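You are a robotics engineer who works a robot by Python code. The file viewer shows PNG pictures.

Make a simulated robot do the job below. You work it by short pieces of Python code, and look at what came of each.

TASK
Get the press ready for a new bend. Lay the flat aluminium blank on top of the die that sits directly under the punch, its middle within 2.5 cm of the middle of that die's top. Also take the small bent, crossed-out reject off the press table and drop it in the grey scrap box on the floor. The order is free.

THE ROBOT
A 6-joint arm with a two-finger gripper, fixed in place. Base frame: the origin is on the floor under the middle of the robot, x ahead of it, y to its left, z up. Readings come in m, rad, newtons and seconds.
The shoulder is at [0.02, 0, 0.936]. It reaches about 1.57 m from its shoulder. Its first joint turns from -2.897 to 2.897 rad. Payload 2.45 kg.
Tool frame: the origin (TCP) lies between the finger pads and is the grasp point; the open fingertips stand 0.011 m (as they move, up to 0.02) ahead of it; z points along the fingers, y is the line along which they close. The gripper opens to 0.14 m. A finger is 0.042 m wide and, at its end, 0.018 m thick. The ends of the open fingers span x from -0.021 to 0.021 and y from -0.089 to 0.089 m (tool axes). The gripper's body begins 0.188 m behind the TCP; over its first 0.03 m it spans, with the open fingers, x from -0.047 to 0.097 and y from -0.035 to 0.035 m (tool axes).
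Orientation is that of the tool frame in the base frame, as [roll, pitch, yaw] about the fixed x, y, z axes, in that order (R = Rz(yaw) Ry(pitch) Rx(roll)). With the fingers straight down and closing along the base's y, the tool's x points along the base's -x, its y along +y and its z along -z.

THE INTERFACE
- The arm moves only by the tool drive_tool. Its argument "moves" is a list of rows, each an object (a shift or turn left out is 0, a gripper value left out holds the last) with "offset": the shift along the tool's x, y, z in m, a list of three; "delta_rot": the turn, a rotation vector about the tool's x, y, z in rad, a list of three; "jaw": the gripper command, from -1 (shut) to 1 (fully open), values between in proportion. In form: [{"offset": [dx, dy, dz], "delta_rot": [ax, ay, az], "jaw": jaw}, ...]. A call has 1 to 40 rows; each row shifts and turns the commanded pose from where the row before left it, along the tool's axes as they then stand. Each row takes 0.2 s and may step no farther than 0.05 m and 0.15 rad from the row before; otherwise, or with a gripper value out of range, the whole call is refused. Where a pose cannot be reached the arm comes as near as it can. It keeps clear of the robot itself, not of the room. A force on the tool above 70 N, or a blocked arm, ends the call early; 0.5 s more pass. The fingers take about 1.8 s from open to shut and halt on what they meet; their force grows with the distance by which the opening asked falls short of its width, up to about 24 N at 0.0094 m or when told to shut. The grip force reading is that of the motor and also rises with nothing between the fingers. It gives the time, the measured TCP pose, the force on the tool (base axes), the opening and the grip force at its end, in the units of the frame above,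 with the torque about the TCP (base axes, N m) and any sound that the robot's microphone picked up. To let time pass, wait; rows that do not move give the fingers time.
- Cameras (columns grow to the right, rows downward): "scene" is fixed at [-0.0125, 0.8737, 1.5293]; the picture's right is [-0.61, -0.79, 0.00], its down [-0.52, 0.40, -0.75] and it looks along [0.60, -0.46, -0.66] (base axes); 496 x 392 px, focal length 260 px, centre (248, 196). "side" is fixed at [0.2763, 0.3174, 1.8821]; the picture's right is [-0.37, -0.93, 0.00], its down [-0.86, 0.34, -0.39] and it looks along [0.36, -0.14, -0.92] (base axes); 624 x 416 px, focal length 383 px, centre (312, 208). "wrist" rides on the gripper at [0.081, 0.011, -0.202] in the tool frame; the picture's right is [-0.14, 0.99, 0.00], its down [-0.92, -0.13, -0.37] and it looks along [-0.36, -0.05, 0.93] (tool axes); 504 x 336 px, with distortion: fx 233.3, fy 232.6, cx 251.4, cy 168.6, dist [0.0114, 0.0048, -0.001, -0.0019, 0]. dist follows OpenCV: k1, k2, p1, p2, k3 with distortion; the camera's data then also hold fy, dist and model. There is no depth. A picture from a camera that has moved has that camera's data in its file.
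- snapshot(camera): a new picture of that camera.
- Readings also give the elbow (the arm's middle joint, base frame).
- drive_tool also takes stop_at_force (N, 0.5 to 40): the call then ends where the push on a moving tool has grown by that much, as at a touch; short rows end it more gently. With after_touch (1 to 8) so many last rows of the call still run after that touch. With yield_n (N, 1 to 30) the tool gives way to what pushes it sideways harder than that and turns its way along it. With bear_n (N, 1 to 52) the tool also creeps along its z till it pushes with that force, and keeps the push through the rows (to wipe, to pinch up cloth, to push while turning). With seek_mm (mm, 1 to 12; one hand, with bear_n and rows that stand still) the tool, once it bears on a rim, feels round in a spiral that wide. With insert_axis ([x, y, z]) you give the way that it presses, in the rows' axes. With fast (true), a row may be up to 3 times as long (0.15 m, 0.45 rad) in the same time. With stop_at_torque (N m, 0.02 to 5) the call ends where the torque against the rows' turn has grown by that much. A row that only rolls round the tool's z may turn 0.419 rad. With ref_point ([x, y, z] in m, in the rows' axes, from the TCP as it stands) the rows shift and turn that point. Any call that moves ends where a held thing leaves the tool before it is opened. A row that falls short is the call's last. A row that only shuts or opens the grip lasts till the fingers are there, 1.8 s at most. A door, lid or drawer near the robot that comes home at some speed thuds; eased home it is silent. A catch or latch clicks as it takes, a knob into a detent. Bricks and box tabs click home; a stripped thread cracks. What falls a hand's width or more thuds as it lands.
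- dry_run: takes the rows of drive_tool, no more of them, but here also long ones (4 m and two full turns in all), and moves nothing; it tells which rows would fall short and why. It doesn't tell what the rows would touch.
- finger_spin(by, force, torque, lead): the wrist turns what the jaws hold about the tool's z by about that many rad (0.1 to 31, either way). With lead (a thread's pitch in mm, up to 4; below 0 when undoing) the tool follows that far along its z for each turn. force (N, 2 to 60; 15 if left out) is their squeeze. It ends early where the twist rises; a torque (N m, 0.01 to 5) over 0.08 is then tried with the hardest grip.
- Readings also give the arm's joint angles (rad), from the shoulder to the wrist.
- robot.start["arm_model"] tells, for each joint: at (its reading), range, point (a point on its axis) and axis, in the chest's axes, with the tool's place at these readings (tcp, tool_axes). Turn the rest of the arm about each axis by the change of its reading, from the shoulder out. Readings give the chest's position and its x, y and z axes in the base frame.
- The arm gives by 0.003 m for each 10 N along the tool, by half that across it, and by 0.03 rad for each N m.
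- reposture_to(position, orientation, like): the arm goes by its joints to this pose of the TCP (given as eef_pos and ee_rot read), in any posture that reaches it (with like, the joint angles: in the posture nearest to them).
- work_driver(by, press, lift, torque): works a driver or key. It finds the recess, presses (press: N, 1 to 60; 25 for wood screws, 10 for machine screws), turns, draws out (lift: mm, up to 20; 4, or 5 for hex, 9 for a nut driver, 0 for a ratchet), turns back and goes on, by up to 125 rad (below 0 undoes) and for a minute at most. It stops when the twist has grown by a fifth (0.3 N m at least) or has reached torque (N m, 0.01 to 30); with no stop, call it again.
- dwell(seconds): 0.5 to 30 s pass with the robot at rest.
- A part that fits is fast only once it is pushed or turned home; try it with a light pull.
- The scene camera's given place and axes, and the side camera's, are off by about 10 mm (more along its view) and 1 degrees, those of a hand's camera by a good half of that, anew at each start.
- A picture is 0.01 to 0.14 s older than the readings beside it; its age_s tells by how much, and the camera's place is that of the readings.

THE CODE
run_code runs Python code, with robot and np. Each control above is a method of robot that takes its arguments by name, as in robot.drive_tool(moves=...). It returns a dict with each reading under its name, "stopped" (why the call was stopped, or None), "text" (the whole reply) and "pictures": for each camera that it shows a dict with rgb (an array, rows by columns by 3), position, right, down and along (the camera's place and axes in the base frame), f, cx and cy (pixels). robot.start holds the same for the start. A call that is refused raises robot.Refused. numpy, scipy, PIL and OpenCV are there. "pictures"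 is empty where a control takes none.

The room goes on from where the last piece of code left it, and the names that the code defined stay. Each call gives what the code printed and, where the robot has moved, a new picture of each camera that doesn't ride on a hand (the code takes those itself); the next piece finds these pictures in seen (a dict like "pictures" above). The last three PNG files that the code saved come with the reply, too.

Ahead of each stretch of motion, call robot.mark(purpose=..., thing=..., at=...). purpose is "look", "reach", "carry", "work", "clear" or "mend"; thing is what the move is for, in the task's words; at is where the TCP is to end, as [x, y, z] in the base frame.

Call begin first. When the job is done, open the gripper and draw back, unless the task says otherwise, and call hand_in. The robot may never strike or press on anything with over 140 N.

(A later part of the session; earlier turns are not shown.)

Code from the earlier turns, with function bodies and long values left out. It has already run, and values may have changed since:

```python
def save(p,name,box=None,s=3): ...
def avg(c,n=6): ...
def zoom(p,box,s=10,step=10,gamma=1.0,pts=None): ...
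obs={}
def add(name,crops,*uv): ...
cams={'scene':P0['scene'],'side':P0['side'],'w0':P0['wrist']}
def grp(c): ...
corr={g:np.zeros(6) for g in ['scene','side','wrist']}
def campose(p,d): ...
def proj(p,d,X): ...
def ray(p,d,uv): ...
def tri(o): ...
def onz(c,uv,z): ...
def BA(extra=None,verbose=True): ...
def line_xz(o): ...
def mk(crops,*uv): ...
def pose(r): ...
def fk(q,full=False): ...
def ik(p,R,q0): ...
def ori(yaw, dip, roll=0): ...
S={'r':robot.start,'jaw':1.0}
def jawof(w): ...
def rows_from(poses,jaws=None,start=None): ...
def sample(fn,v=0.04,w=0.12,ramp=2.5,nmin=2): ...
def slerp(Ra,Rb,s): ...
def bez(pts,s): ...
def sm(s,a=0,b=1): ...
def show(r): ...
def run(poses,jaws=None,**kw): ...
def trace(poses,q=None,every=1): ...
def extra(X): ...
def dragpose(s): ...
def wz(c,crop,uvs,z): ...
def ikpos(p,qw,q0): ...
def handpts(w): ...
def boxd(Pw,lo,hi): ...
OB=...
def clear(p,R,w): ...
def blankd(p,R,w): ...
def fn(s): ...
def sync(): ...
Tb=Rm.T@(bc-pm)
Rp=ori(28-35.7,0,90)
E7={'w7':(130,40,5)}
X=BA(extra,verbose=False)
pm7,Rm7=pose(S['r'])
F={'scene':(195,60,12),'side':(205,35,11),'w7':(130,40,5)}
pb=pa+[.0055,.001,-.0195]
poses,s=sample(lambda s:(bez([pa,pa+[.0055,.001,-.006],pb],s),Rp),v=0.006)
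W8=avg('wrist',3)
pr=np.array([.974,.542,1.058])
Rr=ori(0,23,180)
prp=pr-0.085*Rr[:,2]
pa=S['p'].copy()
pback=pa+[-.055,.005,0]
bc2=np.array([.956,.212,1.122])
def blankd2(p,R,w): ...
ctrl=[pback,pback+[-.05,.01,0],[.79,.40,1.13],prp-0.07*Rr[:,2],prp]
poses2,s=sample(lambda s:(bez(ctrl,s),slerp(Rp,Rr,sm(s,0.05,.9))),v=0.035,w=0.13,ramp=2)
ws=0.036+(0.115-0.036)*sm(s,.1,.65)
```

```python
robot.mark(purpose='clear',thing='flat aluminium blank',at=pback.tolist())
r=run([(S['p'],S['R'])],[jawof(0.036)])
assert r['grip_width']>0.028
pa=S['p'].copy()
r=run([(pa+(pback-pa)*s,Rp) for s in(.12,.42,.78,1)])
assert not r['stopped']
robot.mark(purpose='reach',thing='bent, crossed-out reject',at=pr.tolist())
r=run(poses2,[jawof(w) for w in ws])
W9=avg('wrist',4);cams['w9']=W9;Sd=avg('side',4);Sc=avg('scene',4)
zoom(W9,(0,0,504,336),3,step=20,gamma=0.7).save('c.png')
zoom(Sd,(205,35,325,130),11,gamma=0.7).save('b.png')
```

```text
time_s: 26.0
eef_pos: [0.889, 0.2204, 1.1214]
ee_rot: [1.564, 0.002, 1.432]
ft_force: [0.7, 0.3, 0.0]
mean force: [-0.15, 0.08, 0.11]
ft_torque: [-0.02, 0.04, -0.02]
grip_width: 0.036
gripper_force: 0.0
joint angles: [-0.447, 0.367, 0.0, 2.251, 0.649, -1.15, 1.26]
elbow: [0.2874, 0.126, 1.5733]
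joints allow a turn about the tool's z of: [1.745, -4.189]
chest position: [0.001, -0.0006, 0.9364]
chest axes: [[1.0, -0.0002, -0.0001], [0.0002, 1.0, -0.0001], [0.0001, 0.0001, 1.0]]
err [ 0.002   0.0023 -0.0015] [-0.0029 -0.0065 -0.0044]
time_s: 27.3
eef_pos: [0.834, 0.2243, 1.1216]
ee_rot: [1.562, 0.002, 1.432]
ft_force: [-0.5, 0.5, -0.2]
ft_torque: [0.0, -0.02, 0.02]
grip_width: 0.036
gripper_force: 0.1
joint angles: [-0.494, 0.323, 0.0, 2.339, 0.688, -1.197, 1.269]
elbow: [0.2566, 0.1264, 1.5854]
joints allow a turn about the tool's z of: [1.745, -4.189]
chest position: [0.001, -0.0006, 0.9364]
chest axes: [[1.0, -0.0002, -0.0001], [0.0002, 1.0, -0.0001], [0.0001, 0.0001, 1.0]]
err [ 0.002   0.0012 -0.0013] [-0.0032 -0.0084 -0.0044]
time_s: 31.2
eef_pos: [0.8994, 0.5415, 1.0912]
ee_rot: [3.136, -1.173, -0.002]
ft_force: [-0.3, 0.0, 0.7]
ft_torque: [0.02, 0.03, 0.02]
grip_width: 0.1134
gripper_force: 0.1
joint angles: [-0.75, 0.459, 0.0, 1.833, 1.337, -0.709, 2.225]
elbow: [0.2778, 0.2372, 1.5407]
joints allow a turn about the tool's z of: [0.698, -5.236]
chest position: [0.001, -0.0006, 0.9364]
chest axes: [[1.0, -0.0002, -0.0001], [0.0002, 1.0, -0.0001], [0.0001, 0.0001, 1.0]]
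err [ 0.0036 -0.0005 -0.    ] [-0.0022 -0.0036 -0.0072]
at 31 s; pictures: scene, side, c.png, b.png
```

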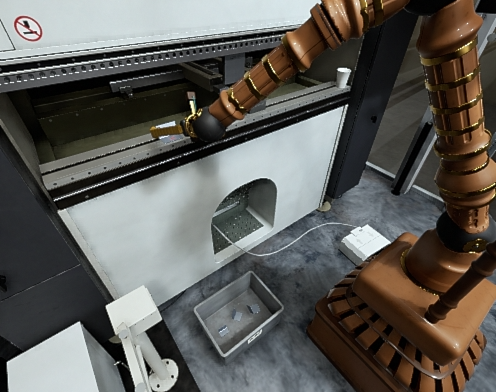

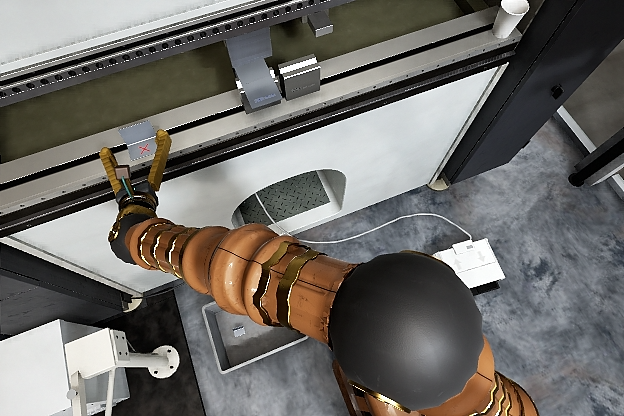

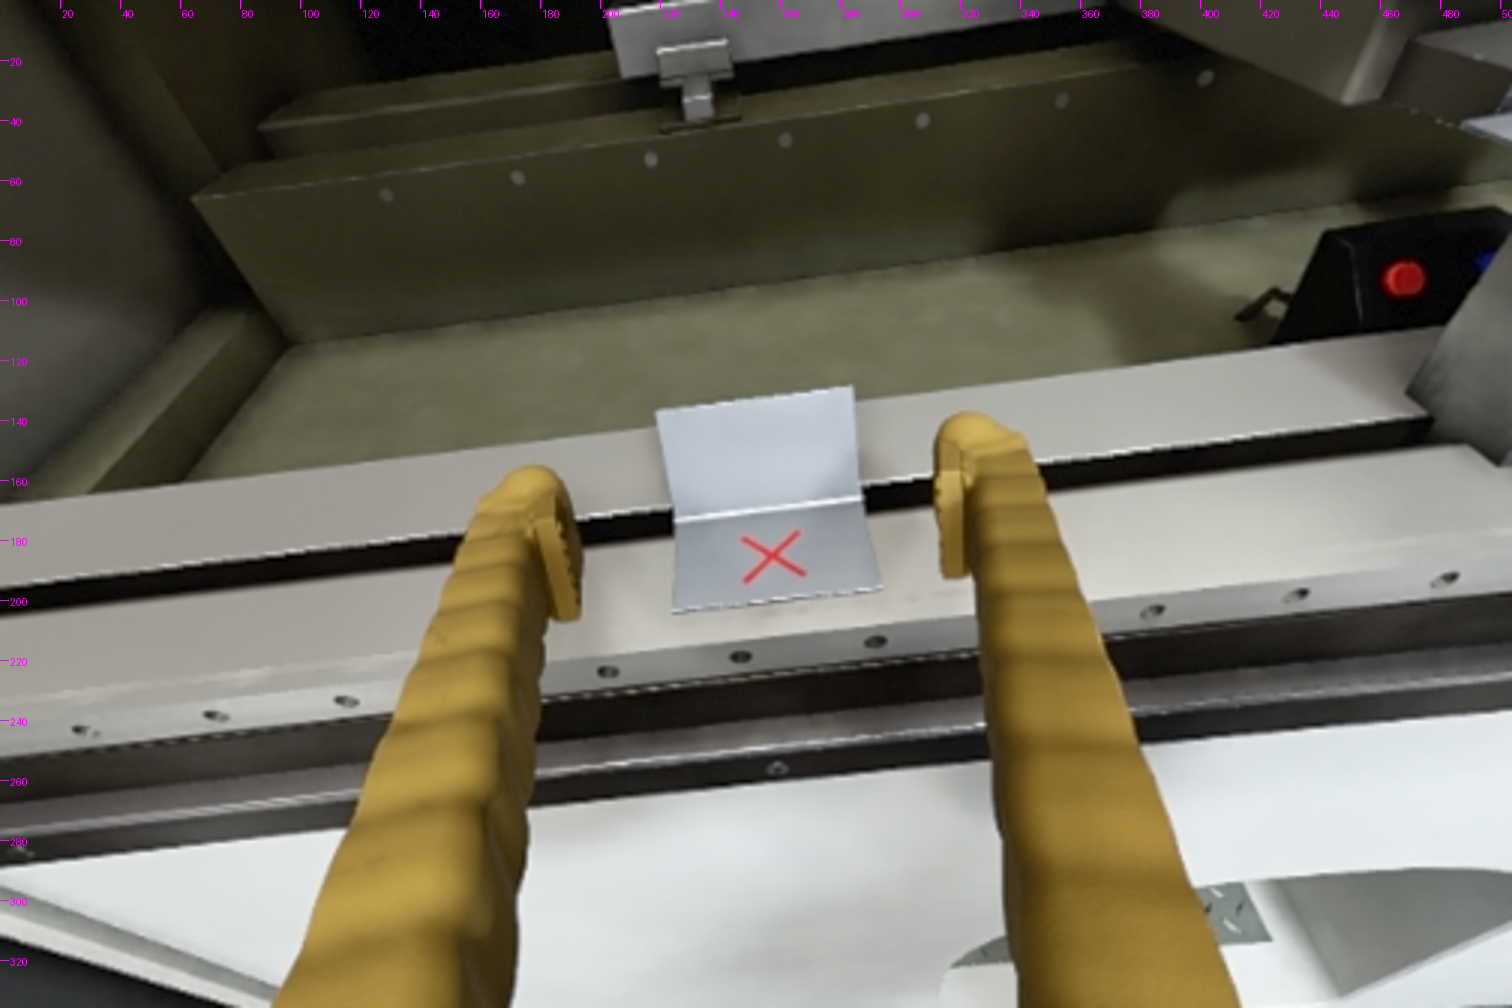

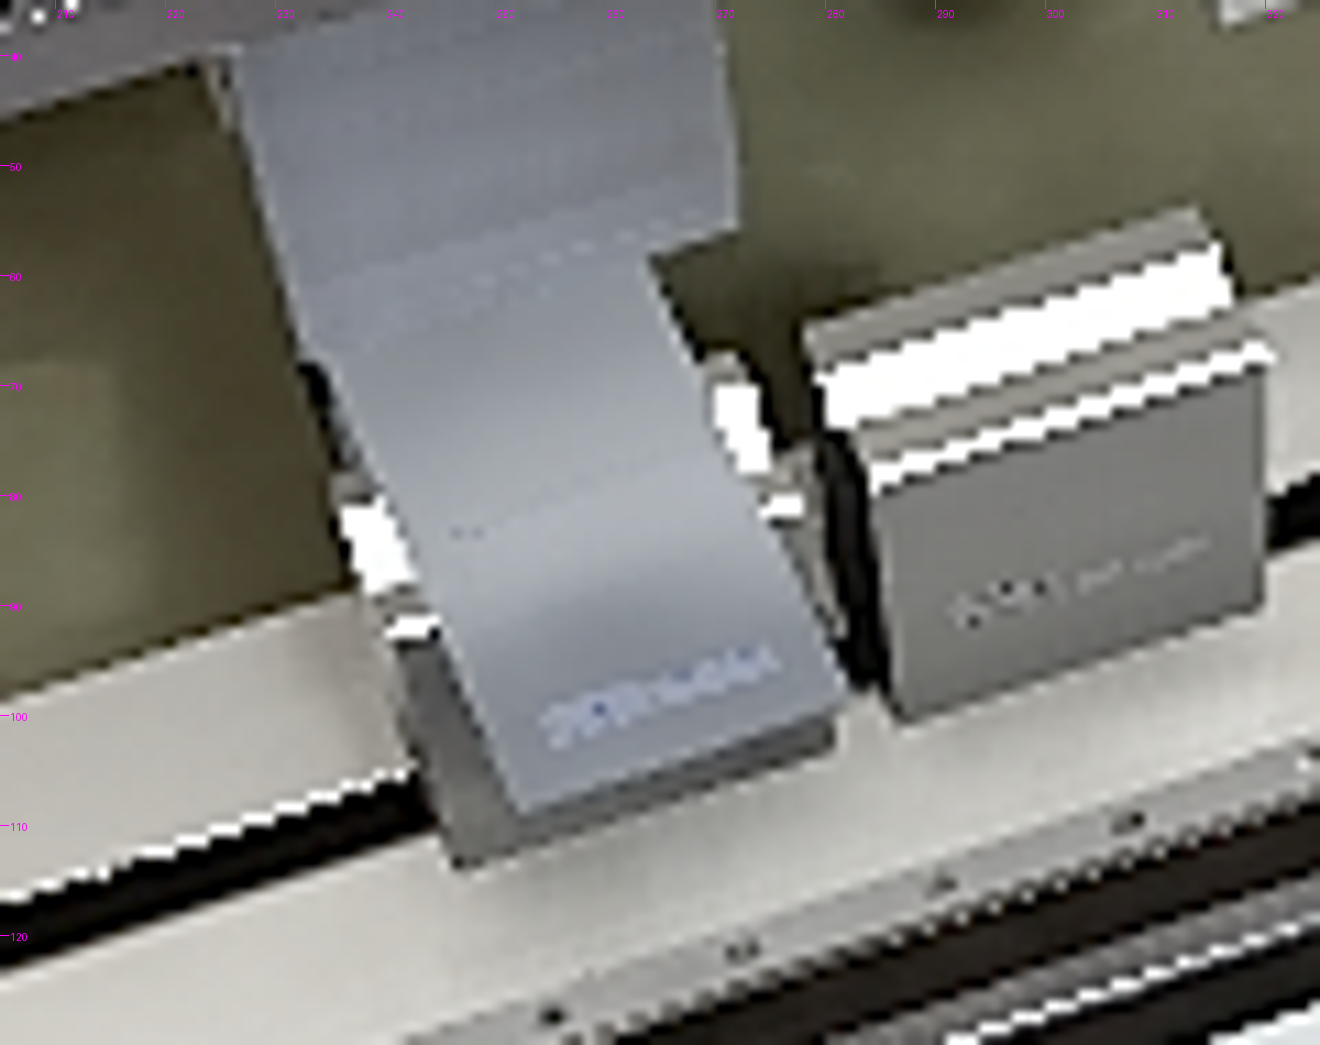

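```python
E9={'w9':(0,0,3)}
for n,uv in dict(r_tl=(656,411),r_tr=(853,386),r_bl=(675,520),r_br=(862,499),r_fl=(672,611),r_fr=(882,588),r_x=(773,556)).items():
    print(n,proj(W9,corr['wrist'],X[n])[0]*3,uv);add(n,E9,uv)
X=BA(extra,verbose=False)
for n in X:
    if n[:2] in('dL','r_','bo'): print(n,X[n],{c:round(float(np.linalg.norm(proj(cams[c],corr[grp(c)],X[n])[0]-obs[n][c])),1) for c in obs[n]})
Q=wz('side',(205,35,11),[(522,815),(852,702)],1.1225);e=(Q[0]-Q[1]);e/=np.linalg.norm(e)
print(Q,'blank centre',Q.mean(0)+0.08*np.array([e[1],-e[0],0]),'die',np.mean([X[n] for n in('dL_ftl','dL_ftr','dL_btl','dL_btr')],0))
print('pendant',tri({'scene':(143,286),'side':(108,329)}),tri({'scene':(105,306),'side':(66,345)}),onz('side',(165,361),0))
```

```text
r_tl [648.3121 412.1232] (656, 411)
r_tr [846.9984 385.3086] (853, 386)
r_bl [666.9984 523.4672] (675, 520)
r_br [852.3276 501.8533] (862, 499)
r_fl [663.443  615.5984] (672, 611)
r_fr [874.4408 591.4823] (882, 588)
r_x [763.5735 557.7033] (773, 556)
dL_fbl [0.9356 0.2599 1.0322] {'scene': 0.3, 'side': 0.1, 'w7': 0.1}
dL_fbr [0.937  0.1599 1.0307] {'scene': 0.7, 'side': 0.1, 'w0': 0.0, 'w7': 0.1}
dL_ftl [0.9347 0.2607 1.1212] {'scene': 0.4, 'side': 0.4, 'w7': 0.1}
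dL_ftr [0.9352 0.1589 1.12  ] {'scene': 0.1, 'side': 0.2, 'w0': 0.1}
dL_btl [0.9829 0.259  1.1209] {'scene': 0.2, 'side': 0.3, 'w7': 0.1}
dL_btr [0.9827 0.1585 1.1209] {'scene': 0.6, 'side': 0.3, 'w0': 0.4}
r_tl [0.979  0.5792 1.0753] {'scene': 0.7, 'side': 0.4, 'w0': 0.3, 'w9': 0.1}
r_tr [0.9785 0.4994 1.076 ] {'scene': 0.6, 'side': 0.1, 'w0': 0.3, 'w9': 0.3}
r_bl [0.96   0.5798 1.0304] {'scene': 0.3, 'side': 0.3, 'w0': 0.3, 'w9': 0.1}
r_br [0.96   0.4994 1.0298] {'scene': 0.3, 'side': 0.4, 'w0': 0.1, 'w9': 0.2}
r_fl [0.9119 0.5797 1.0295] {'scene': 0.5, 'side': 0.3, 'w0': 0.1, 'w9': 0.3}
r_fr [0.9121 0.4991 1.0289] {'scene': 0.4, 'side': 0.3, 'w0': 0.2, 'w9': 0.2}
r_x [0.9335 0.5393 1.0304] {'scene': 0.2, 'side': 0.3, 'w0': 0.2, 'w9': 0.2}
box_fr [0.6986 0.3086 0.162 ] {'scene': 0.1, 'side': 0.3, 'w0': 0.3}
box_fl [0.6931 0.6924 0.1695] {'scene': 0.5, 'side': 0.2, 'w0': 0.8}
box_nl [0.4118 0.6899 0.1676] {'scene': 0.1, 'side': 0.2, 'w0': 0.2}
box_nr [0.4122 0.3091 0.1713] {'scene': 0.1, 'side': 0.3, 'w0': 0.2}
[[0.8745 0.2478 1.1225]
 [0.8757 0.1697 1.1225]] blank centre [0.9551 0.2099 1.1225] die [0.9589 0.2093 1.1208]
pendant [0.6164 0.8659 0.6844] [0.6188 0.9925 0.6848] [0.5707 0.9552 0.    ]
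at 31 s; pictures: none, as the robot has not moved
```

```python
pm,Rm=pose(S['r'])
pr=np.array([.975,.5392,1.057])
pa=S['p'].copy();pb=pa+(pr-pm)
poses,s=sample(lambda s:(pa+(pb-pa)*s,Rr),v=0.022)
r=run(poses,[jawof(0.113-0.009*x) for x in s])
assert not r['stopped'] and np.linalg.norm(r['ft_force'])<5
r=run([poses[-1]],[-1])
W10=avg('wrist',3)
zoom(W10,(130,80,380,260),6,gamma=0.8).save('c.png')
```

```text
time_s: 33.0
eef_pos: [0.9757, 0.5398, 1.0548]
ee_rot: [3.134, -1.172, 0.008]
ft_force: [0.5, 0.3, -0.2]
ft_torque: [0.02, 0.0, -0.03]
grip_width: 0.1056
gripper_force: 0.0
joint angles: [-0.688, 0.552, 0.0, 1.738, 1.276, -0.656, 2.243]
elbow: [0.335, 0.2611, 1.5049]
joints allow a turn about the tool's z of: [0.698, -5.236]
chest position: [0.001, -0.0006, 0.9364]
chest axes: [[1.0, -0.0002, -0.0001], [0.0002, 1.0, -0.0001], [0.0001, 0.0001, 1.0]]
err [ 0.0043  0.0001 -0.0022] [-0.0029 -0.0026  0.001 ]
time_s: 34.4
eef_pos: [0.9756, 0.5397, 1.0549]
ee_rot: [3.134, -1.171, 0.008]
ft_force: [1.0, 0.0, 2.3]
mean force: [0.39, -0.12, 0.48]
ft_torque: [0.02, 0.03, -0.02]
grip_width: 0.0814
gripper_force: 23.6
joint angles: [-0.686, 0.552, 0.0, 1.738, 1.278, -0.654, 2.241]
elbow: [0.335, 0.2611, 1.5049]
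joints allow a turn about the tool's z of: [0.698, -5.236]
chest position: [0.001, -0.0006, 0.9364]
chest axes: [[1.0, -0.0002, -0.0001], [0.0002, 1.0, -0.0001], [0.0001, 0.0001, 1.0]]
err [ 0.0042 -0.     -0.0021] [-0.003  -0.0016  0.001 ]
at 34 s; pictures: scene, side, c.png
```

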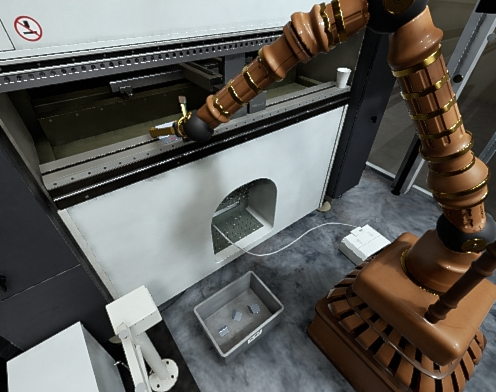

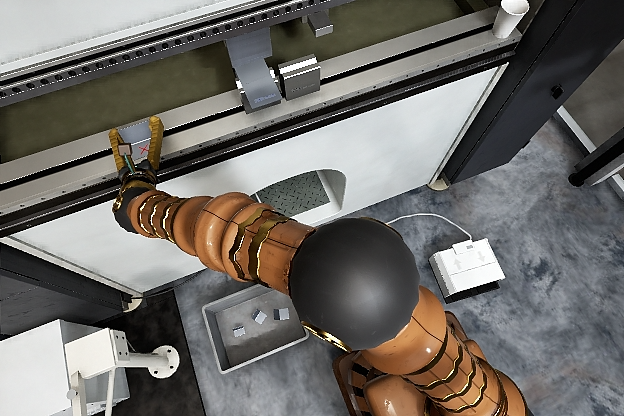

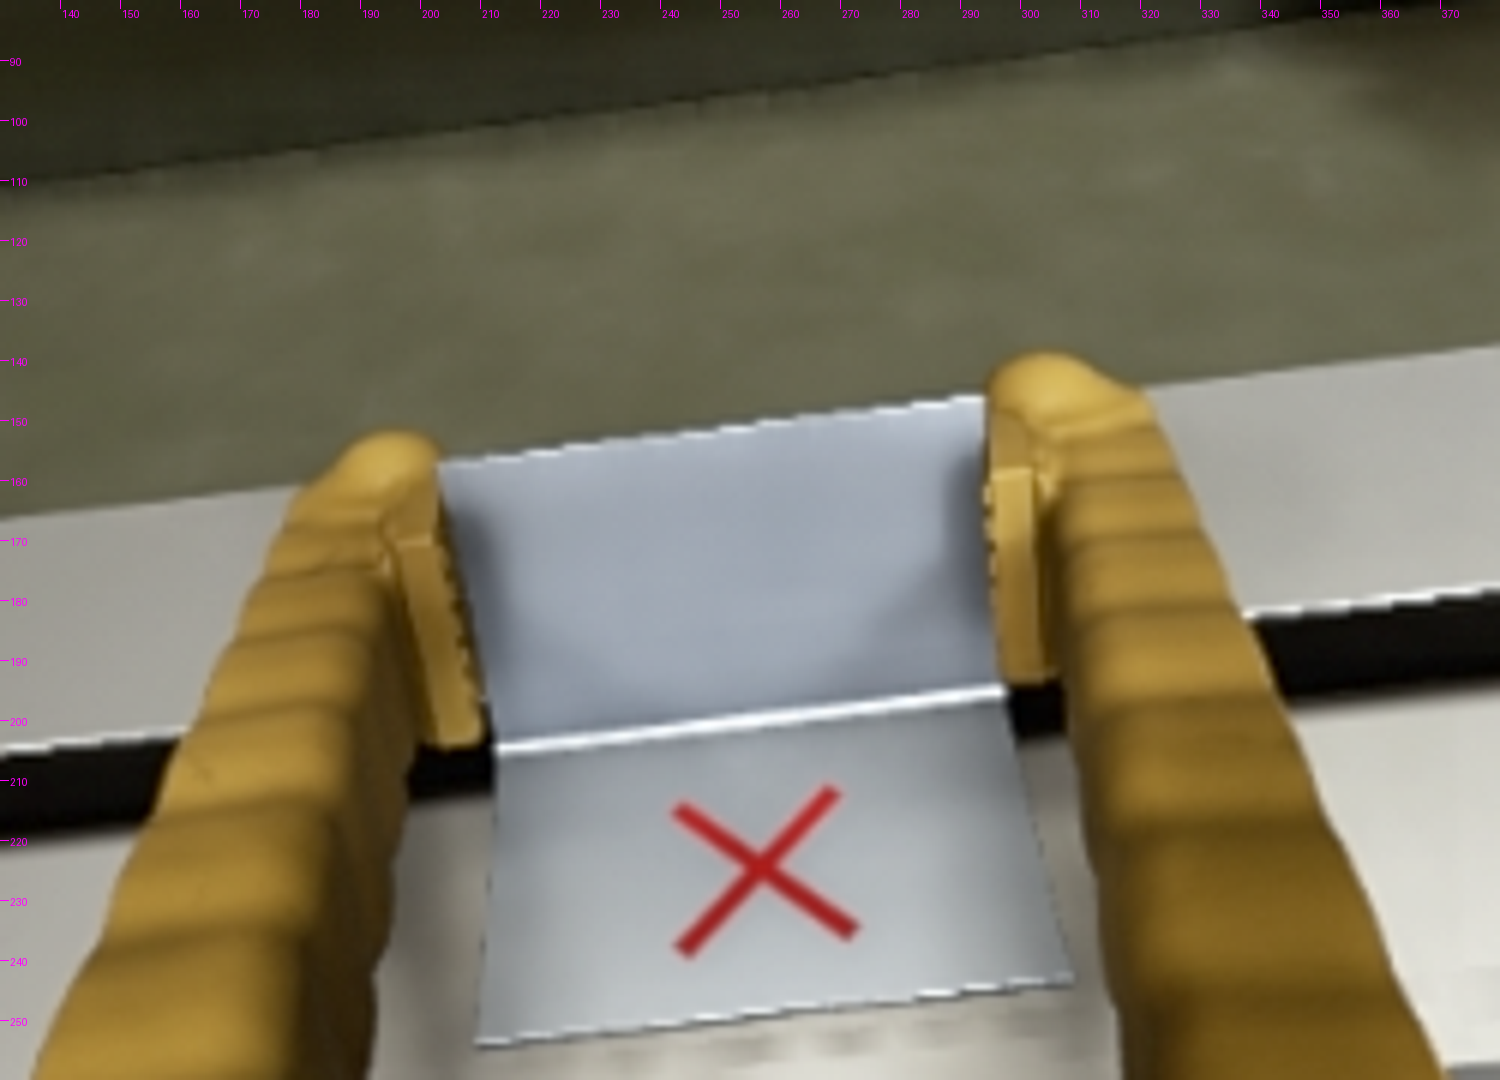

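```python
print('scraps',wz('side',(190,170,5),[(215,795),(228,837),(278,820),(355,772),(385,733),(312,738),(422,750),(497,745)],0.008))
print('floor corners',wz('w0',(90,0,5),[(1020,108),(1316,68),(1310,330)],0.006))
q=np.array(S['r']['joint angles'])
for o in [(0,70,180),(0,70,165),(0,72,160),(10,70,165),(20,70,180),(40,70,200),(-10,72,160)]:
    print(o,ik(np.array([.51,.5,.08]),ori(*o),[-.8,1.4,0,1.8,.8,-.4,2.7]))
```

```text
scraps [[0.5875 0.6218 0.008 ]
 [0.547  0.6217 0.008 ]
 [0.5439 0.5736 0.008 ]
 [0.558  0.4927 0.008 ]
 [0.5811 0.4546 0.008 ]
 [0.6027 0.5206 0.008 ]
 [0.5532 0.4272 0.008 ]
 [0.531  0.3596 0.008 ]]
floor corners [[0.4203 0.3488 0.006 ]
 [0.4258 0.6771 0.006 ]
 [0.6935 0.6811 0.006 ]]
(0, 70, 180) [-0.9223  1.5146  0.      1.8472  0.5901 -0.5119  3.5048]
(0, 70, 165) [-0.9223  1.5147  0.      1.8472  0.5901 -0.5119  3.2431]
(0, 72, 160) [-0.909   1.5083  0.      1.8419  0.567  -0.4711  3.1606]
(10, 70, 165) [-0.9014  1.5176  0.      1.8699  0.4448 -0.5564  3.1909]
(20, 70, 180) [-0.8761  1.5203  0.      1.8876  0.3123 -0.594   3.3802]
(40, 70, 200) [-0.8157  1.5236  0.      1.9065  0.0674 -0.6365  3.5466]
(-10, 72, 160) [-0.9235  1.5061  0.      1.8176  0.7246 -0.428   3.1914]
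at 34 s; pictures: none, as the robot has not moved
```

```python
pbx=np.array([.505,.495,.095])
qa=ik(S['p'],S['R'],S['r']['joint angles'])
qb=ikpos(pbx,[1.28,-.28,2.68],[-.8,1.45,0,1.8,0,0,0]);Rbx=fk(qb)[1];print(qb,Rbx,fk(qb,True)[2])
OB.pop('rej',None)
OB['wn']=([.40,.30,0],[.422,.70,.175]);OB['wf']=([.685,.30,0],[.705,.70,.175]);OB['wr']=([.40,.30,0],[.705,.32,.175]);OB['wl']=([.40,.68,0],[.705,.70,.175]);OB['pend']=([.3,.85,0],[.7,1.1,1.5])
pa=S['p'].copy()
p1=pa+[-.012,0,.04]
lift=[(pa+[0,0,.005],Rr),(pa+[-.002,0,.02],Rr),(p1,Rr)]
ctrl=[p1,p1+[-.08,0,.07],[.58,.52,1.17],[.52,.5,.75],pbx+[0,.01,.3],pbx]
def fn(s): return bez(ctrl,s),slerp(Rr,Rbx,sm(s,0.02,.85))
poses,s=sample(fn,v=0.048,w=0.12,ramp=2.5)
poses=lift+poses[1:]
RP=np.array([[x,y,z] for x,z in[(.912,1.029),(.96,1.029),(.979,1.076)] for y in(.4994,.5797)]);pm,Rm=pose(S['r']);RPt=(RP-pm)@Rm
q=qa
for p,R in poses:
    q=ik(p,R,q);Pw=RPt@R.T+p
    print(p,q.round(2),fk(q,True)[2][5],min(clear(p,R,.08).values()),round(min(boxd(Pw,*v) for v in OB.values()),3))
print(len(poses),RPt@Rbx.T+pbx,clear(pbx,Rbx,.12))
print(robot.dry_run(moves=rows_from(poses))['text'])
```

```text
[-0.92    1.4752  0.      1.7677  1.28   -0.28    2.68  ] [[ 0.9753  0.0947  0.1994]
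 [ 0.1305 -0.9759 -0.1751]
 [ 0.178   0.1968 -0.9642]] [[ 0.0209 -0.0007  0.7195]
 [ 0.0209 -0.0007  0.9367]
 [ 0.1476  0.1656  0.9567]
 [ 0.4459  0.5572  0.9555]
 [ 0.4641  0.5811  0.7755]
 [ 0.4412  0.551   0.4035]
 [ 0.4552  0.5388  0.336 ]]
[0.9714 0.5397 1.062 ] [-0.69  0.54  0.    1.74  1.29 -0.66  2.23] [0.6768 0.5397 1.187 ] 0.005 0.006
[0.9694 0.5397 1.077 ] [-0.69  0.53  0.    1.74  1.31 -0.65  2.2 ] [0.6748 0.5397 1.202 ] 0.02 0.021
[0.9594 0.5397 1.097 ] [-0.7   0.5   0.    1.74  1.35 -0.65  2.16] [0.6648 0.5397 1.222 ] 0.04 0.041
[0.9262 0.539  1.1157] [-0.72  0.46  0.    1.78  1.39 -0.67  2.13] [0.6326 0.5392 1.243 ] 0.058 0.06
[0.8793 0.5368 1.1245] [-0.76  0.4   0.    1.82  1.48 -0.68  2.06] [0.591  0.5384 1.2632] 0.066 0.075
[0.8319 0.534  1.1201] [-0.79  0.36  0.    1.87  1.59 -0.68  1.99] [0.5521 0.5377 1.2754] 0.08 0.102
[0.7868 0.5308 1.1045] [-0.82  0.33  0.    1.91  1.7  -0.69  1.91] [0.5184 0.5375 1.2787] 0.108 0.135
[0.7459 0.5276 1.08  ] [-0.85  0.31  0.    1.95  1.8  -0.69  1.85] [0.4911 0.5377 1.2733] 0.128 0.153
[0.7099 0.5246 1.0486] [-0.88  0.31  0.    1.99  1.89 -0.69  1.8 ] [0.4702 0.5384 1.2602] 0.146 0.171
[0.6786 0.5218 1.0125] [-0.89  0.32  0.    2.02  1.96 -0.68  1.76] [0.4549 0.5394 1.2407] 0.166 0.187
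[0.6516 0.5191 0.9731] [-0.91  0.33  0.    2.05  2.03 -0.66  1.73] [0.4442 0.5408 1.2158] 0.19 0.207
[0.6284 0.5168 0.9313] [-0.92  0.36  0.    2.08  2.07 -0.64  1.72] [0.4374 0.5424 1.1867] 0.213 0.229
[0.6085 0.5146 0.8878] [-0.92  0.4   0.    2.1   2.11 -0.61  1.71] [0.4334 0.5441 1.154 ] 0.233 0.248
[0.5913 0.5127 0.8431] [-0.93  0.44  0.    2.12  2.14 -0.58  1.7 ] [0.4317 0.5459 1.1185] 0.246 0.264
[0.5766 0.5109 0.7976] [-0.93  0.49  0.    2.13  2.15 -0.54  1.71] [0.4317 0.5477 1.0805] 0.245 0.277
[0.5639 0.5094 0.7515] [-0.93  0.54  0.    2.14  2.16 -0.51  1.72] [0.4328 0.5494 1.0407] 0.243 0.289
[0.553  0.5079 0.7049] [-0.93  0.6   0.    2.15  2.16 -0.47  1.74] [0.4349 0.5511 0.9991] 0.242 0.299
[0.5436 0.5067 0.6579] [-0.93  0.66  0.    2.15  2.14 -0.43  1.77] [0.4374 0.5526 0.9562] 0.24 0.301
[0.5357 0.5055 0.6107] [-0.92  0.73  0.    2.14  2.11 -0.39  1.8 ] [0.4401 0.554  0.9122] 0.239 0.302
[0.529  0.5045 0.5633] [-0.92  0.79  0.    2.13  2.07 -0.36  1.85] [0.4427 0.5552 0.8672] 0.238 0.303
[0.5234 0.5035 0.5157] [-0.92  0.86  0.    2.12  2.01 -0.33  1.92] [0.4449 0.5561 0.8215] 0.237 0.304
[0.5187 0.5026 0.4681] [-0.92  0.93  0.    2.1   1.94 -0.31  1.99] [0.4466 0.5567 0.7751] 0.236 0.29
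[0.5149 0.5018 0.4204] [-0.92  1.    0.    2.07  1.84 -0.29  2.09] [0.4475 0.557  0.7283] 0.222 0.243
[0.5118 0.501  0.3726] [-0.92  1.07  0.    2.04  1.74 -0.27  2.21] [0.4472 0.5569 0.681 ] 0.176 0.197
[0.5094 0.5002 0.3247] [-0.92  1.14  0.    2.01  1.61 -0.27  2.34] [0.4456 0.5562 0.6333] 0.132 0.151
[0.5076 0.4994 0.2769] [-0.92  1.21  0.    1.97  1.5  -0.27  2.46] [0.4438 0.5554 0.5854] 0.092 0.106
[0.5064 0.4984 0.229 ] [-0.92  1.28  0.    1.92  1.41 -0.27  2.55] [0.4426 0.5545 0.5376] 0.065 0.068
[0.5055 0.4974 0.1812] [-0.92  1.35  0.    1.87  1.34 -0.28  2.62] [0.4417 0.5535 0.4897] 0.055 0.043
[0.5051 0.4962 0.1333] [-0.92  1.42  0.    1.82  1.3  -0.28  2.66] [0.4413 0.5522 0.4418] 0.046 0.022
[0.505  0.4953 0.1046] [-0.92  1.46  0.    1.78  1.28 -0.28  2.68] [0.4412 0.5514 0.4131] 0.04 0.022
[0.505 0.495 0.095] [-0.92  1.48  0.    1.77  1.28 -0.28  2.68] [0.4412 0.551  0.4035] 0.039 0.022
31 [[0.4516 0.4579 0.141 ]
 [0.4442 0.5363 0.1252]
 [0.4786 0.4526 0.1017]
 [0.4713 0.531  0.086 ]
 [0.5279 0.4592 0.1115]
 [0.5206 0.5376 0.0958]] {'table': 0.323, 'rail': 0.303, 'dies': 0.799, 'punch': 0.925, 'beam': 0.969, 'gaugeR': 1.022, 'gaugeL': 0.928, 'wn': 0.038, 'wf': 0.148, 'wr': 0.089, 'wl': 0.106, 'pend': 0.242}
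every row is in reach
at 34 s; pictures: scene, side
```

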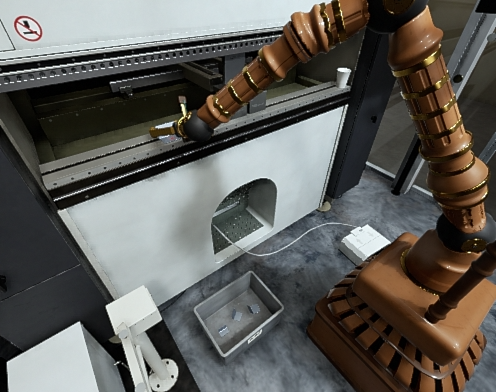

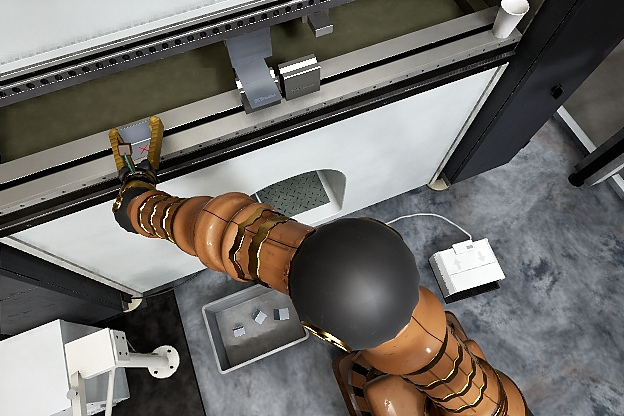

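```python
pbx=np.array([.515,.50,.068])
qb=ikpos(pbx,[1.28,-.28,2.68],[-.8,1.45,0,1.8,0,0,0]);Rbx=fk(qb)[1]
q1=ik(p1,Rr,qa)
ctrl=[p1,p1+[-.08,0,.06],[.62,.52,1.16],[.56,.5,.75],pbx+[0,.0,.3],pbx]
def fn(s):
    p=bez(ctrl,s);u=sm(s,0,.85);return p,fk(ikpos(p,q1[4:]+(qb[4:]-q1[4:])*u,q1+(qb-q1)*s))[1]
poses,s=sample(fn,v=0.048,w=0.12,ramp=2.5)
poses=lift+poses[1:]
q=qa;cl=[]
for p,R in poses:
    q=ik(p,R,q);Pw=RPt@R.T+p;cl.append(min(min(clear(p,R,.08).values()),min(boxd(Pw,*v) for v in OB.values())))
    wr=fk(q,True)[2][5];assert np.hypot(*wr[:2])>0.6
print(np.round(cl,3));assert min(cl[2:])>0.02
d=robot.dry_run(moves=rows_from(poses))['text'];print(d);assert d=='every row is in reach'
robot.mark(purpose='carry',thing='bent, crossed-out reject',at=pbx.tolist())
r=run(poses)
W11=avg('wrist',3)
zoom(W11,(0,0,504,336),3,step=20,gamma=0.8).save('c.png')
```

```text
[0.005 0.02  0.04  0.056 0.06  0.069 0.092 0.111 0.123 0.145 0.168 0.189 0.208 0.224 0.239 0.252 0.263 0.274 0.282 0.279 0.272 0.253 0.207 0.162
 0.121 0.088 0.065 0.035 0.033 0.032 0.032]
every row is in reach
time_s: 36.5
eef_pos: [0.8504, 0.5366, 1.113]
ee_rot: [-3.055, -1.122, -0.009]
ft_force: [-0.8, -0.1, -0.4]
ft_torque: [0.05, -0.03, -0.03]
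grip_width: 0.021
gripper_force: 0.1
joint angles: [-0.756, 0.37, 0.0, 1.911, 1.335, -0.613, 2.225]
elbow: [0.2371, 0.2064, 1.5718]
joints allow a turn about the tool's z of: [0.698, -5.236]
chest position: [0.001, -0.0006, 0.9364]
chest axes: [[1.0, -0.0002, -0.0001], [0.0002, 1.0, -0.0001], [0.0001, 0.0001, 1.0]]
stopped in row 6: the held thing left the tool; the commanded pose is now the measured one
err [0.3354 0.0366 1.045 ] [ 0.2824 -0.9123  0.0533]
at 37 s; pictures: scene, side, c.png
```

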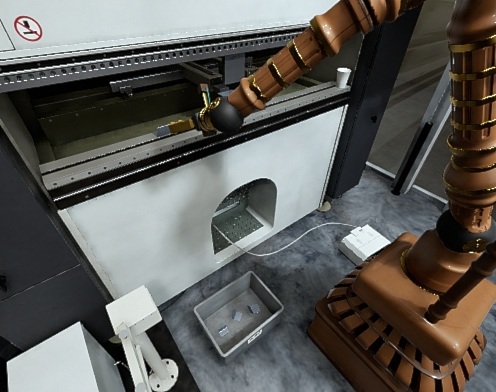

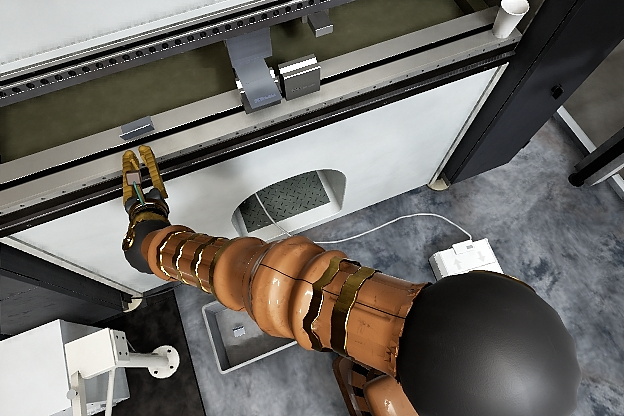

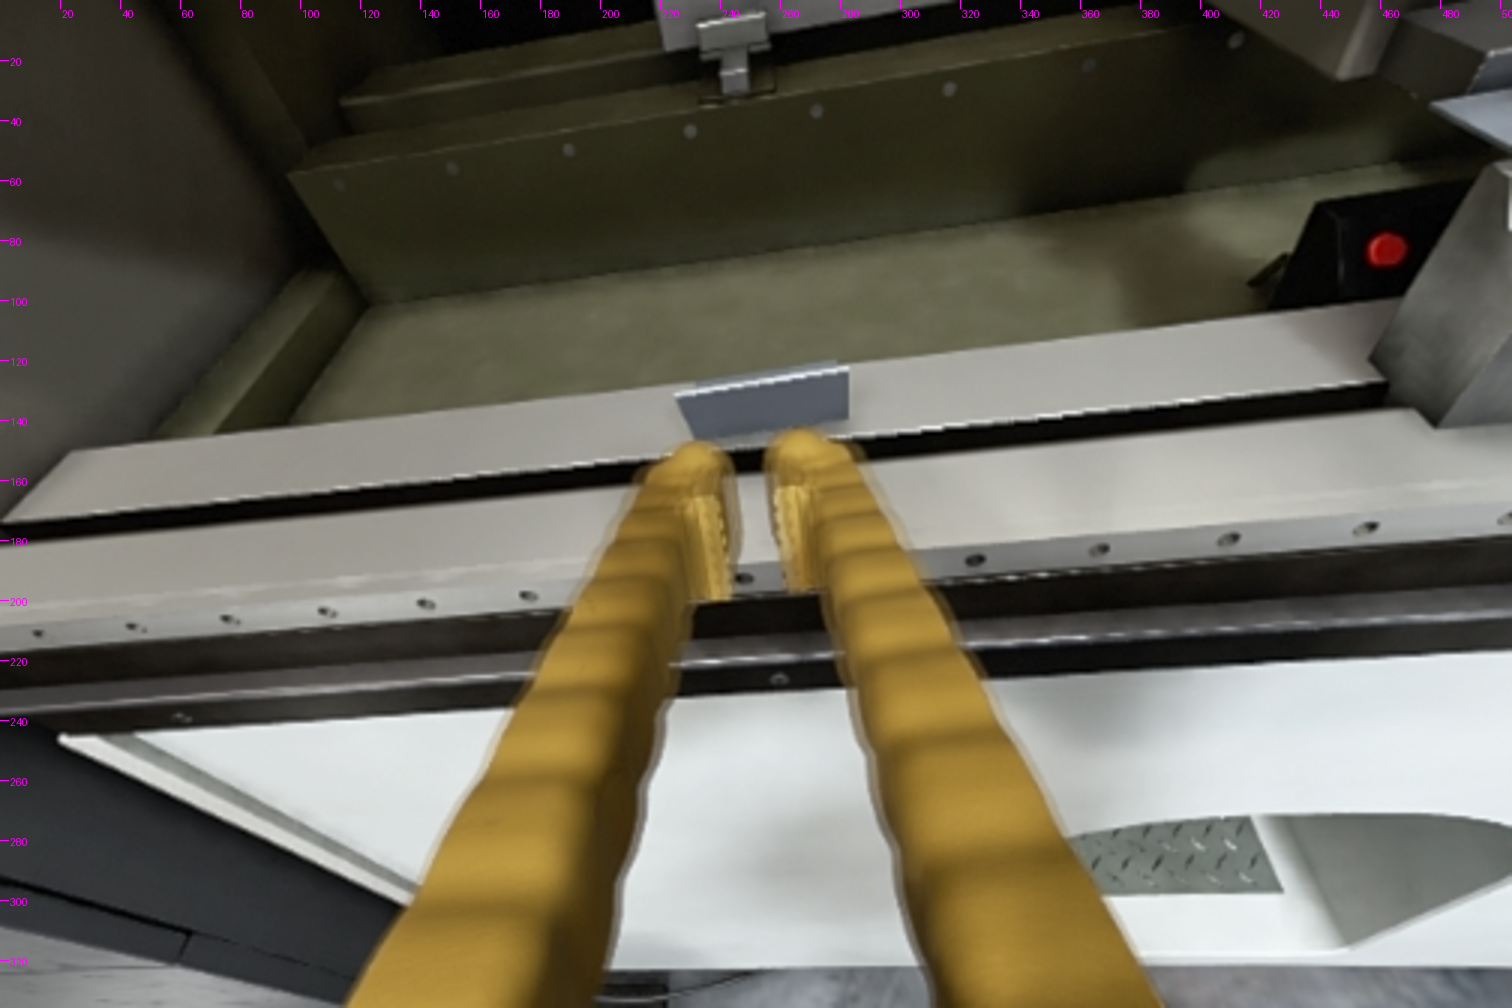

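```python
W11=avg('wrist',5);cams['w11']=W11;Sd=avg('side',5);Sc=avg('scene',5)
zoom(W11,(205,100,305,210),10,gamma=0.8).save('c.png')
zoom(Sd,(105,100,175,175),14,gamma=0.8).save('b.png')
zoom(Sc,(140,105,200,155),18,gamma=0.8).save('a.png')
```

```text
at 37 s; pictures: c.png, b.png, a.png
```

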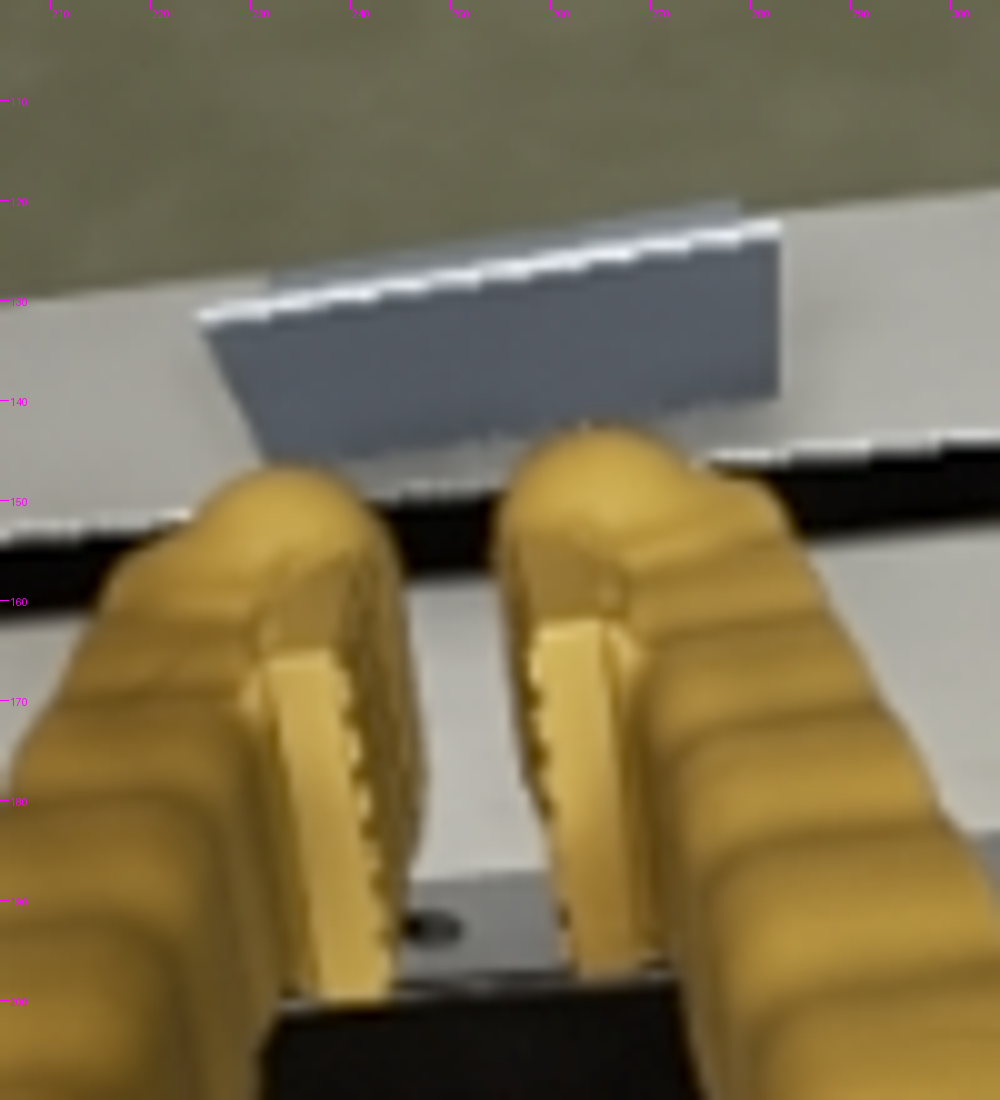

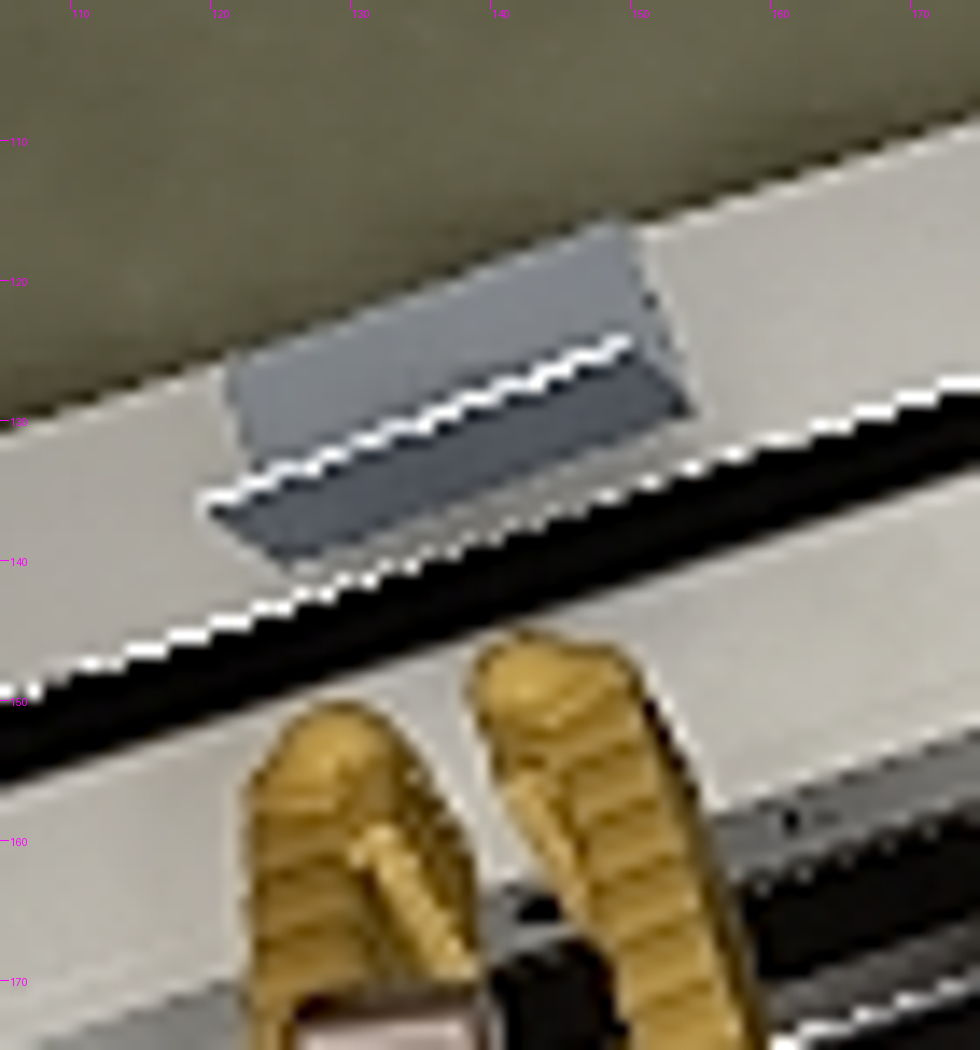

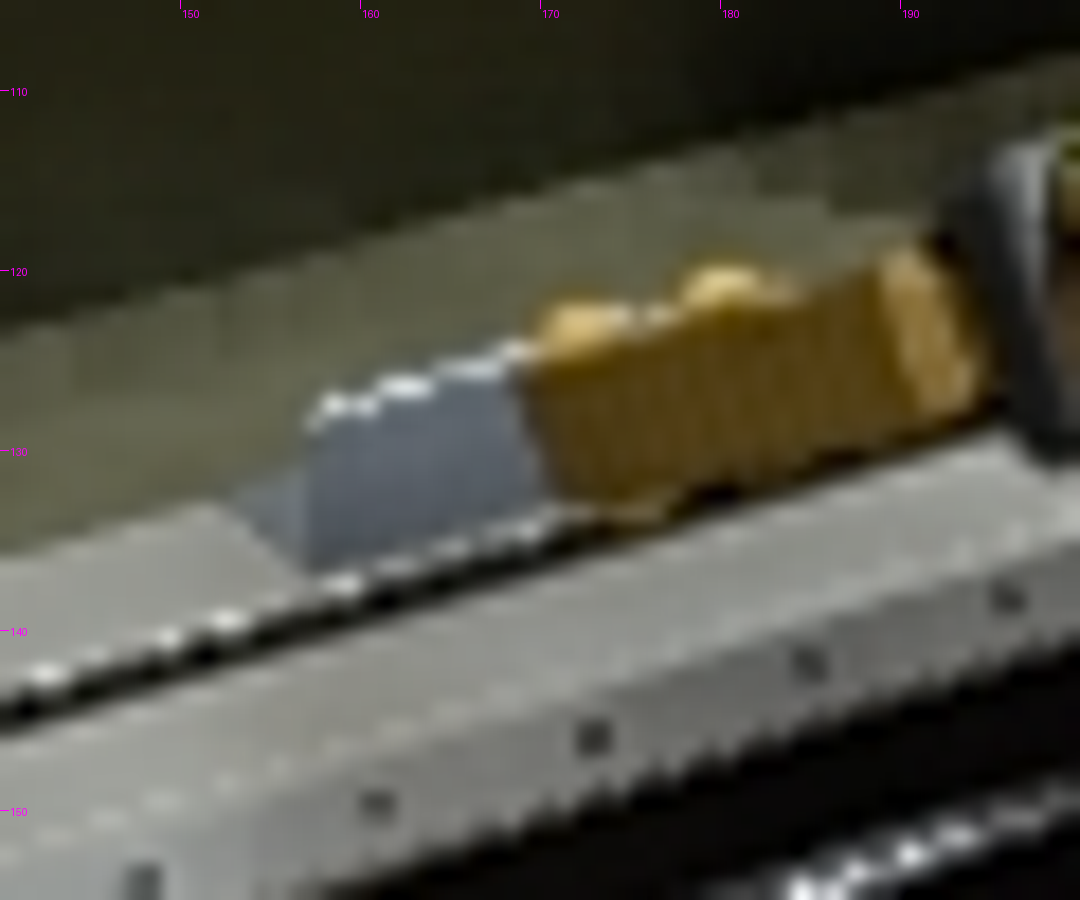

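```python
G={'scene':(140,105,18),'side':(105,100,14),'w11':(205,100,10)}
tl=tri(mk(G,(305,412),(197,500),(197,317)));tr_=tri(mk(G,None,(630,340),(782,226)))
bl=tri(mk(G,(305,580),(288,573),(262,470)));br=tri(mk(G,None,(698,410),(780,396)))
fl=tri(mk(G,(220,503),(222,365),(265,277)));fr=tri(mk(G,None,(622,210),(740,200)))
print(tl,tr_,bl,br,fl,fr)
top=(tl+tr_)/2;bend=(bl+br)/2;dv=bend-top
print(top,bend,np.degrees(np.arctan2(-dv[2],dv[0])),np.linalg.norm(dv),np.degrees(np.arctan2(-(tl-tr_)[0],(tl-tr_)[1])))
q=np.array(S['r']['joint angles'])
for dip in(50,55,60):
  for roll in(90,270):
    qq=q
    for s in np.linspace(0,1,8): qq=ik(S['p']+(np.array([.968,.542,1.063])-S['p'])*s,slerp(S['R'],ori(2,dip,roll),s),qq)
    print(dip,roll,qq,fk(qq,True)[2][5],clear(np.array([.968,.542,1.063]),ori(2,dip,roll),.04))
```

```text
[0.9627 0.5804 1.0748] [0.9671 0.4999 1.0742] [0.9812 0.5831 1.0276] [0.9861 0.5014 1.0274] [1.0306 0.5851 1.028 ] [1.0377 0.5046 1.0271]
[0.9649 0.5401 1.0745] [0.9837 0.5423 1.0275] 68.23064231722674 0.050626070061679664 3.1654727804729483
50 90 [-0.6257  0.5408  0.      1.4956  2.4639 -0.6078 -0.5126] [0.7624 0.5348 1.3081] {'table': -0.009, 'rail': 0.033, 'dies': 0.261, 'punch': 0.241, 'beam': 0.058, 'gaugeR': 0.516, 'gaugeL': 0.293, 'wn': 0.996, 'wf': 0.88, 'wr': 0.903, 'wl': 0.888, 'pend': 0.233}
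50 270 [-0.6257  0.5408  0.      1.4955  2.464  -0.6078  2.6288] [0.7624 0.5348 1.3081] {'table': -0.009, 'rail': 0.033, 'dies': 0.217, 'punch': 0.19, 'beam': 0.057, 'gaugeR': 0.467, 'gaugeL': 0.275, 'wn': 0.996, 'wf': 0.88, 'wr': 0.903, 'wl': 0.888, 'pend': 0.262}
55 90 [-0.6125  0.5576  0.      1.4326  2.6259 -0.688  -0.668 ] [0.7845 0.5356 1.3251] {'table': -0.007, 'rail': 0.035, 'dies': 0.261, 'punch': 0.238, 'beam': 0.038, 'gaugeR': 0.515, 'gaugeL': 0.294, 'wn': 0.996, 'wf': 0.881, 'wr': 0.904, 'wl': 0.889, 'pend': 0.238}
55 270 [-0.6125  0.5576  0.      1.4325  2.6259 -0.6881  2.4735] [0.7846 0.5356 1.3251] {'table': -0.007, 'rail': 0.035, 'dies': 0.217, 'punch': 0.186, 'beam': 0.038, 'gaugeR': 0.465, 'gaugeL': 0.27, 'wn': 0.996, 'wf': 0.881, 'wr': 0.904, 'wl': 0.889, 'pend': 0.266}
60 90 [-0.599   0.5791  0.      1.3655  2.7524 -0.7818 -0.7867] [0.8081 0.5364 1.3401] {'table': -0.005, 'rail': 0.037, 'dies': 0.261, 'punch': 0.236, 'beam': 0.015, 'gaugeR': 0.512, 'gaugeL': 0.293, 'wn': 0.996, 'wf': 0.882, 'wr': 0.905, 'wl': 0.89, 'pend': 0.245}
60 270 [-0.599   0.5792  0.      1.3654  2.7525 -0.7819  2.3548] [0.8081 0.5364 1.3401] {'table': -0.005, 'rail': 0.037, 'dies': 0.216, 'punch': 0.184, 'beam': 0.016, 'gaugeR': 0.462, 'gaugeL': 0.265, 'wn': 0.996, 'wf': 0.882, 'wr': 0.905, 'wl': 0.89, 'pend': 0.272}
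at 37 s; pictures: none, as the robot has not moved
```

```python
sync()
Rr2=ori(3,54,270);pr2=top+dv/np.linalg.norm(dv)*0.011;print(pr2)
prp2=pr2-0.046*Rr2[:,2]
pa,Ra=S['p'].copy(),S['R'].copy()
poses,s=sample(lambda s:(bez([pa,prp2-0.03*Rr2[:,2],prp2],s),slerp(Ra,Rr2,s)),v=0.03,w=0.135,ramp=2)
trace(poses,every=3)
print([min(clear(p,R,.028).values()) for p,R in poses],[round(boxd(handpts(.028)@R.T+p,[.963,.5,1.03],[1.04,.585,1.075]),3) for p,R in poses])
d=robot.dry_run(moves=rows_from(poses+[(pr2,Rr2)]))['text'];print(d);assert d=='every row is in reach'
robot.mark(purpose='mend',thing='bent, crossed-out reject',at=pr2.tolist())
r=run(poses,[jawof(0.027)]*len(poses))
W12=avg('wrist',4);cams['w12']=W12
pts=np.array([tl,tr_,bl,br,fl,fr])
zoom(W12,(150,40,370,240),5,gamma=0.8,pts=proj(W12,corr['wrist'],pts)).save('c.png')
```

```text
[0.969  0.5406 1.0643]
0 [0.8535 0.5367 1.1135] [-0.76  0.37  0.    1.9   1.37 -0.61  2.22] [0.5669 0.5143 1.2541]
3 [0.8839 0.5374 1.1171] [-0.74  0.41  0.    1.77  1.7  -0.62  2.24] [0.612  0.5394 1.2858]
6 [0.9103 0.5381 1.1165] [-0.71  0.45  0.    1.64  2.05 -0.65  2.27] [0.663  0.5525 1.3191]
9 [0.9297 0.5387 1.1113] [-0.67  0.48  0.    1.53  2.35 -0.68  2.35] [0.712  0.5489 1.3456]
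12 [0.9412 0.5392 1.1025] [-0.63  0.5   0.    1.47  2.6  -0.7   2.45] [0.751  0.5315 1.3597]
13 [0.942  0.5392 1.1015] [-0.63  0.5   0.    1.46  2.62 -0.7   2.47] [0.7542 0.5294 1.3604]
[0.061, 0.057, 0.053, 0.049, 0.047, 0.045, 0.043, 0.041, 0.04, 0.038, 0.035, 0.034, 0.035, 0.034] [np.float64(0.093), np.float64(0.086), np.float64(0.078), np.float64(0.069), np.float64(0.061), np.float64(0.052), np.float64(0.046), np.float64(0.04), np.float64(0.034), np.float64(0.029), np.float64(0.025), np.float64(0.021), np.float64(0.019), np.float64(0.019)]
every row is in reach
time_s: 39.8
eef_pos: [0.9423, 0.5383, 1.1009]
ee_rot: [-2.513, 0.001, -1.517]
ft_force: [0.0, -0.3, 0.3]
ft_torque: [0.0, 0.01, -0.02]
grip_width: 0.0267
gripper_force: 0.1
joint angles: [-0.625, 0.503, 0.0, 1.463, 2.623, -0.696, 2.464]
elbow: [0.3257, 0.2219, 1.5256]
joints allow a turn about the tool's z of: [0.524, -5.411]
chest position: [0.001, -0.0006, 0.9364]
chest axes: [[1.0, -0.0002, -0.0001], [0.0002, 1.0, -0.0001], [0.0001, 0.0001, 1.0]]
err [ 0.0003 -0.0009 -0.0006] [ 0.001  -0.0002  0.0014]
at 40 s; pictures: scene, side, c.png
```

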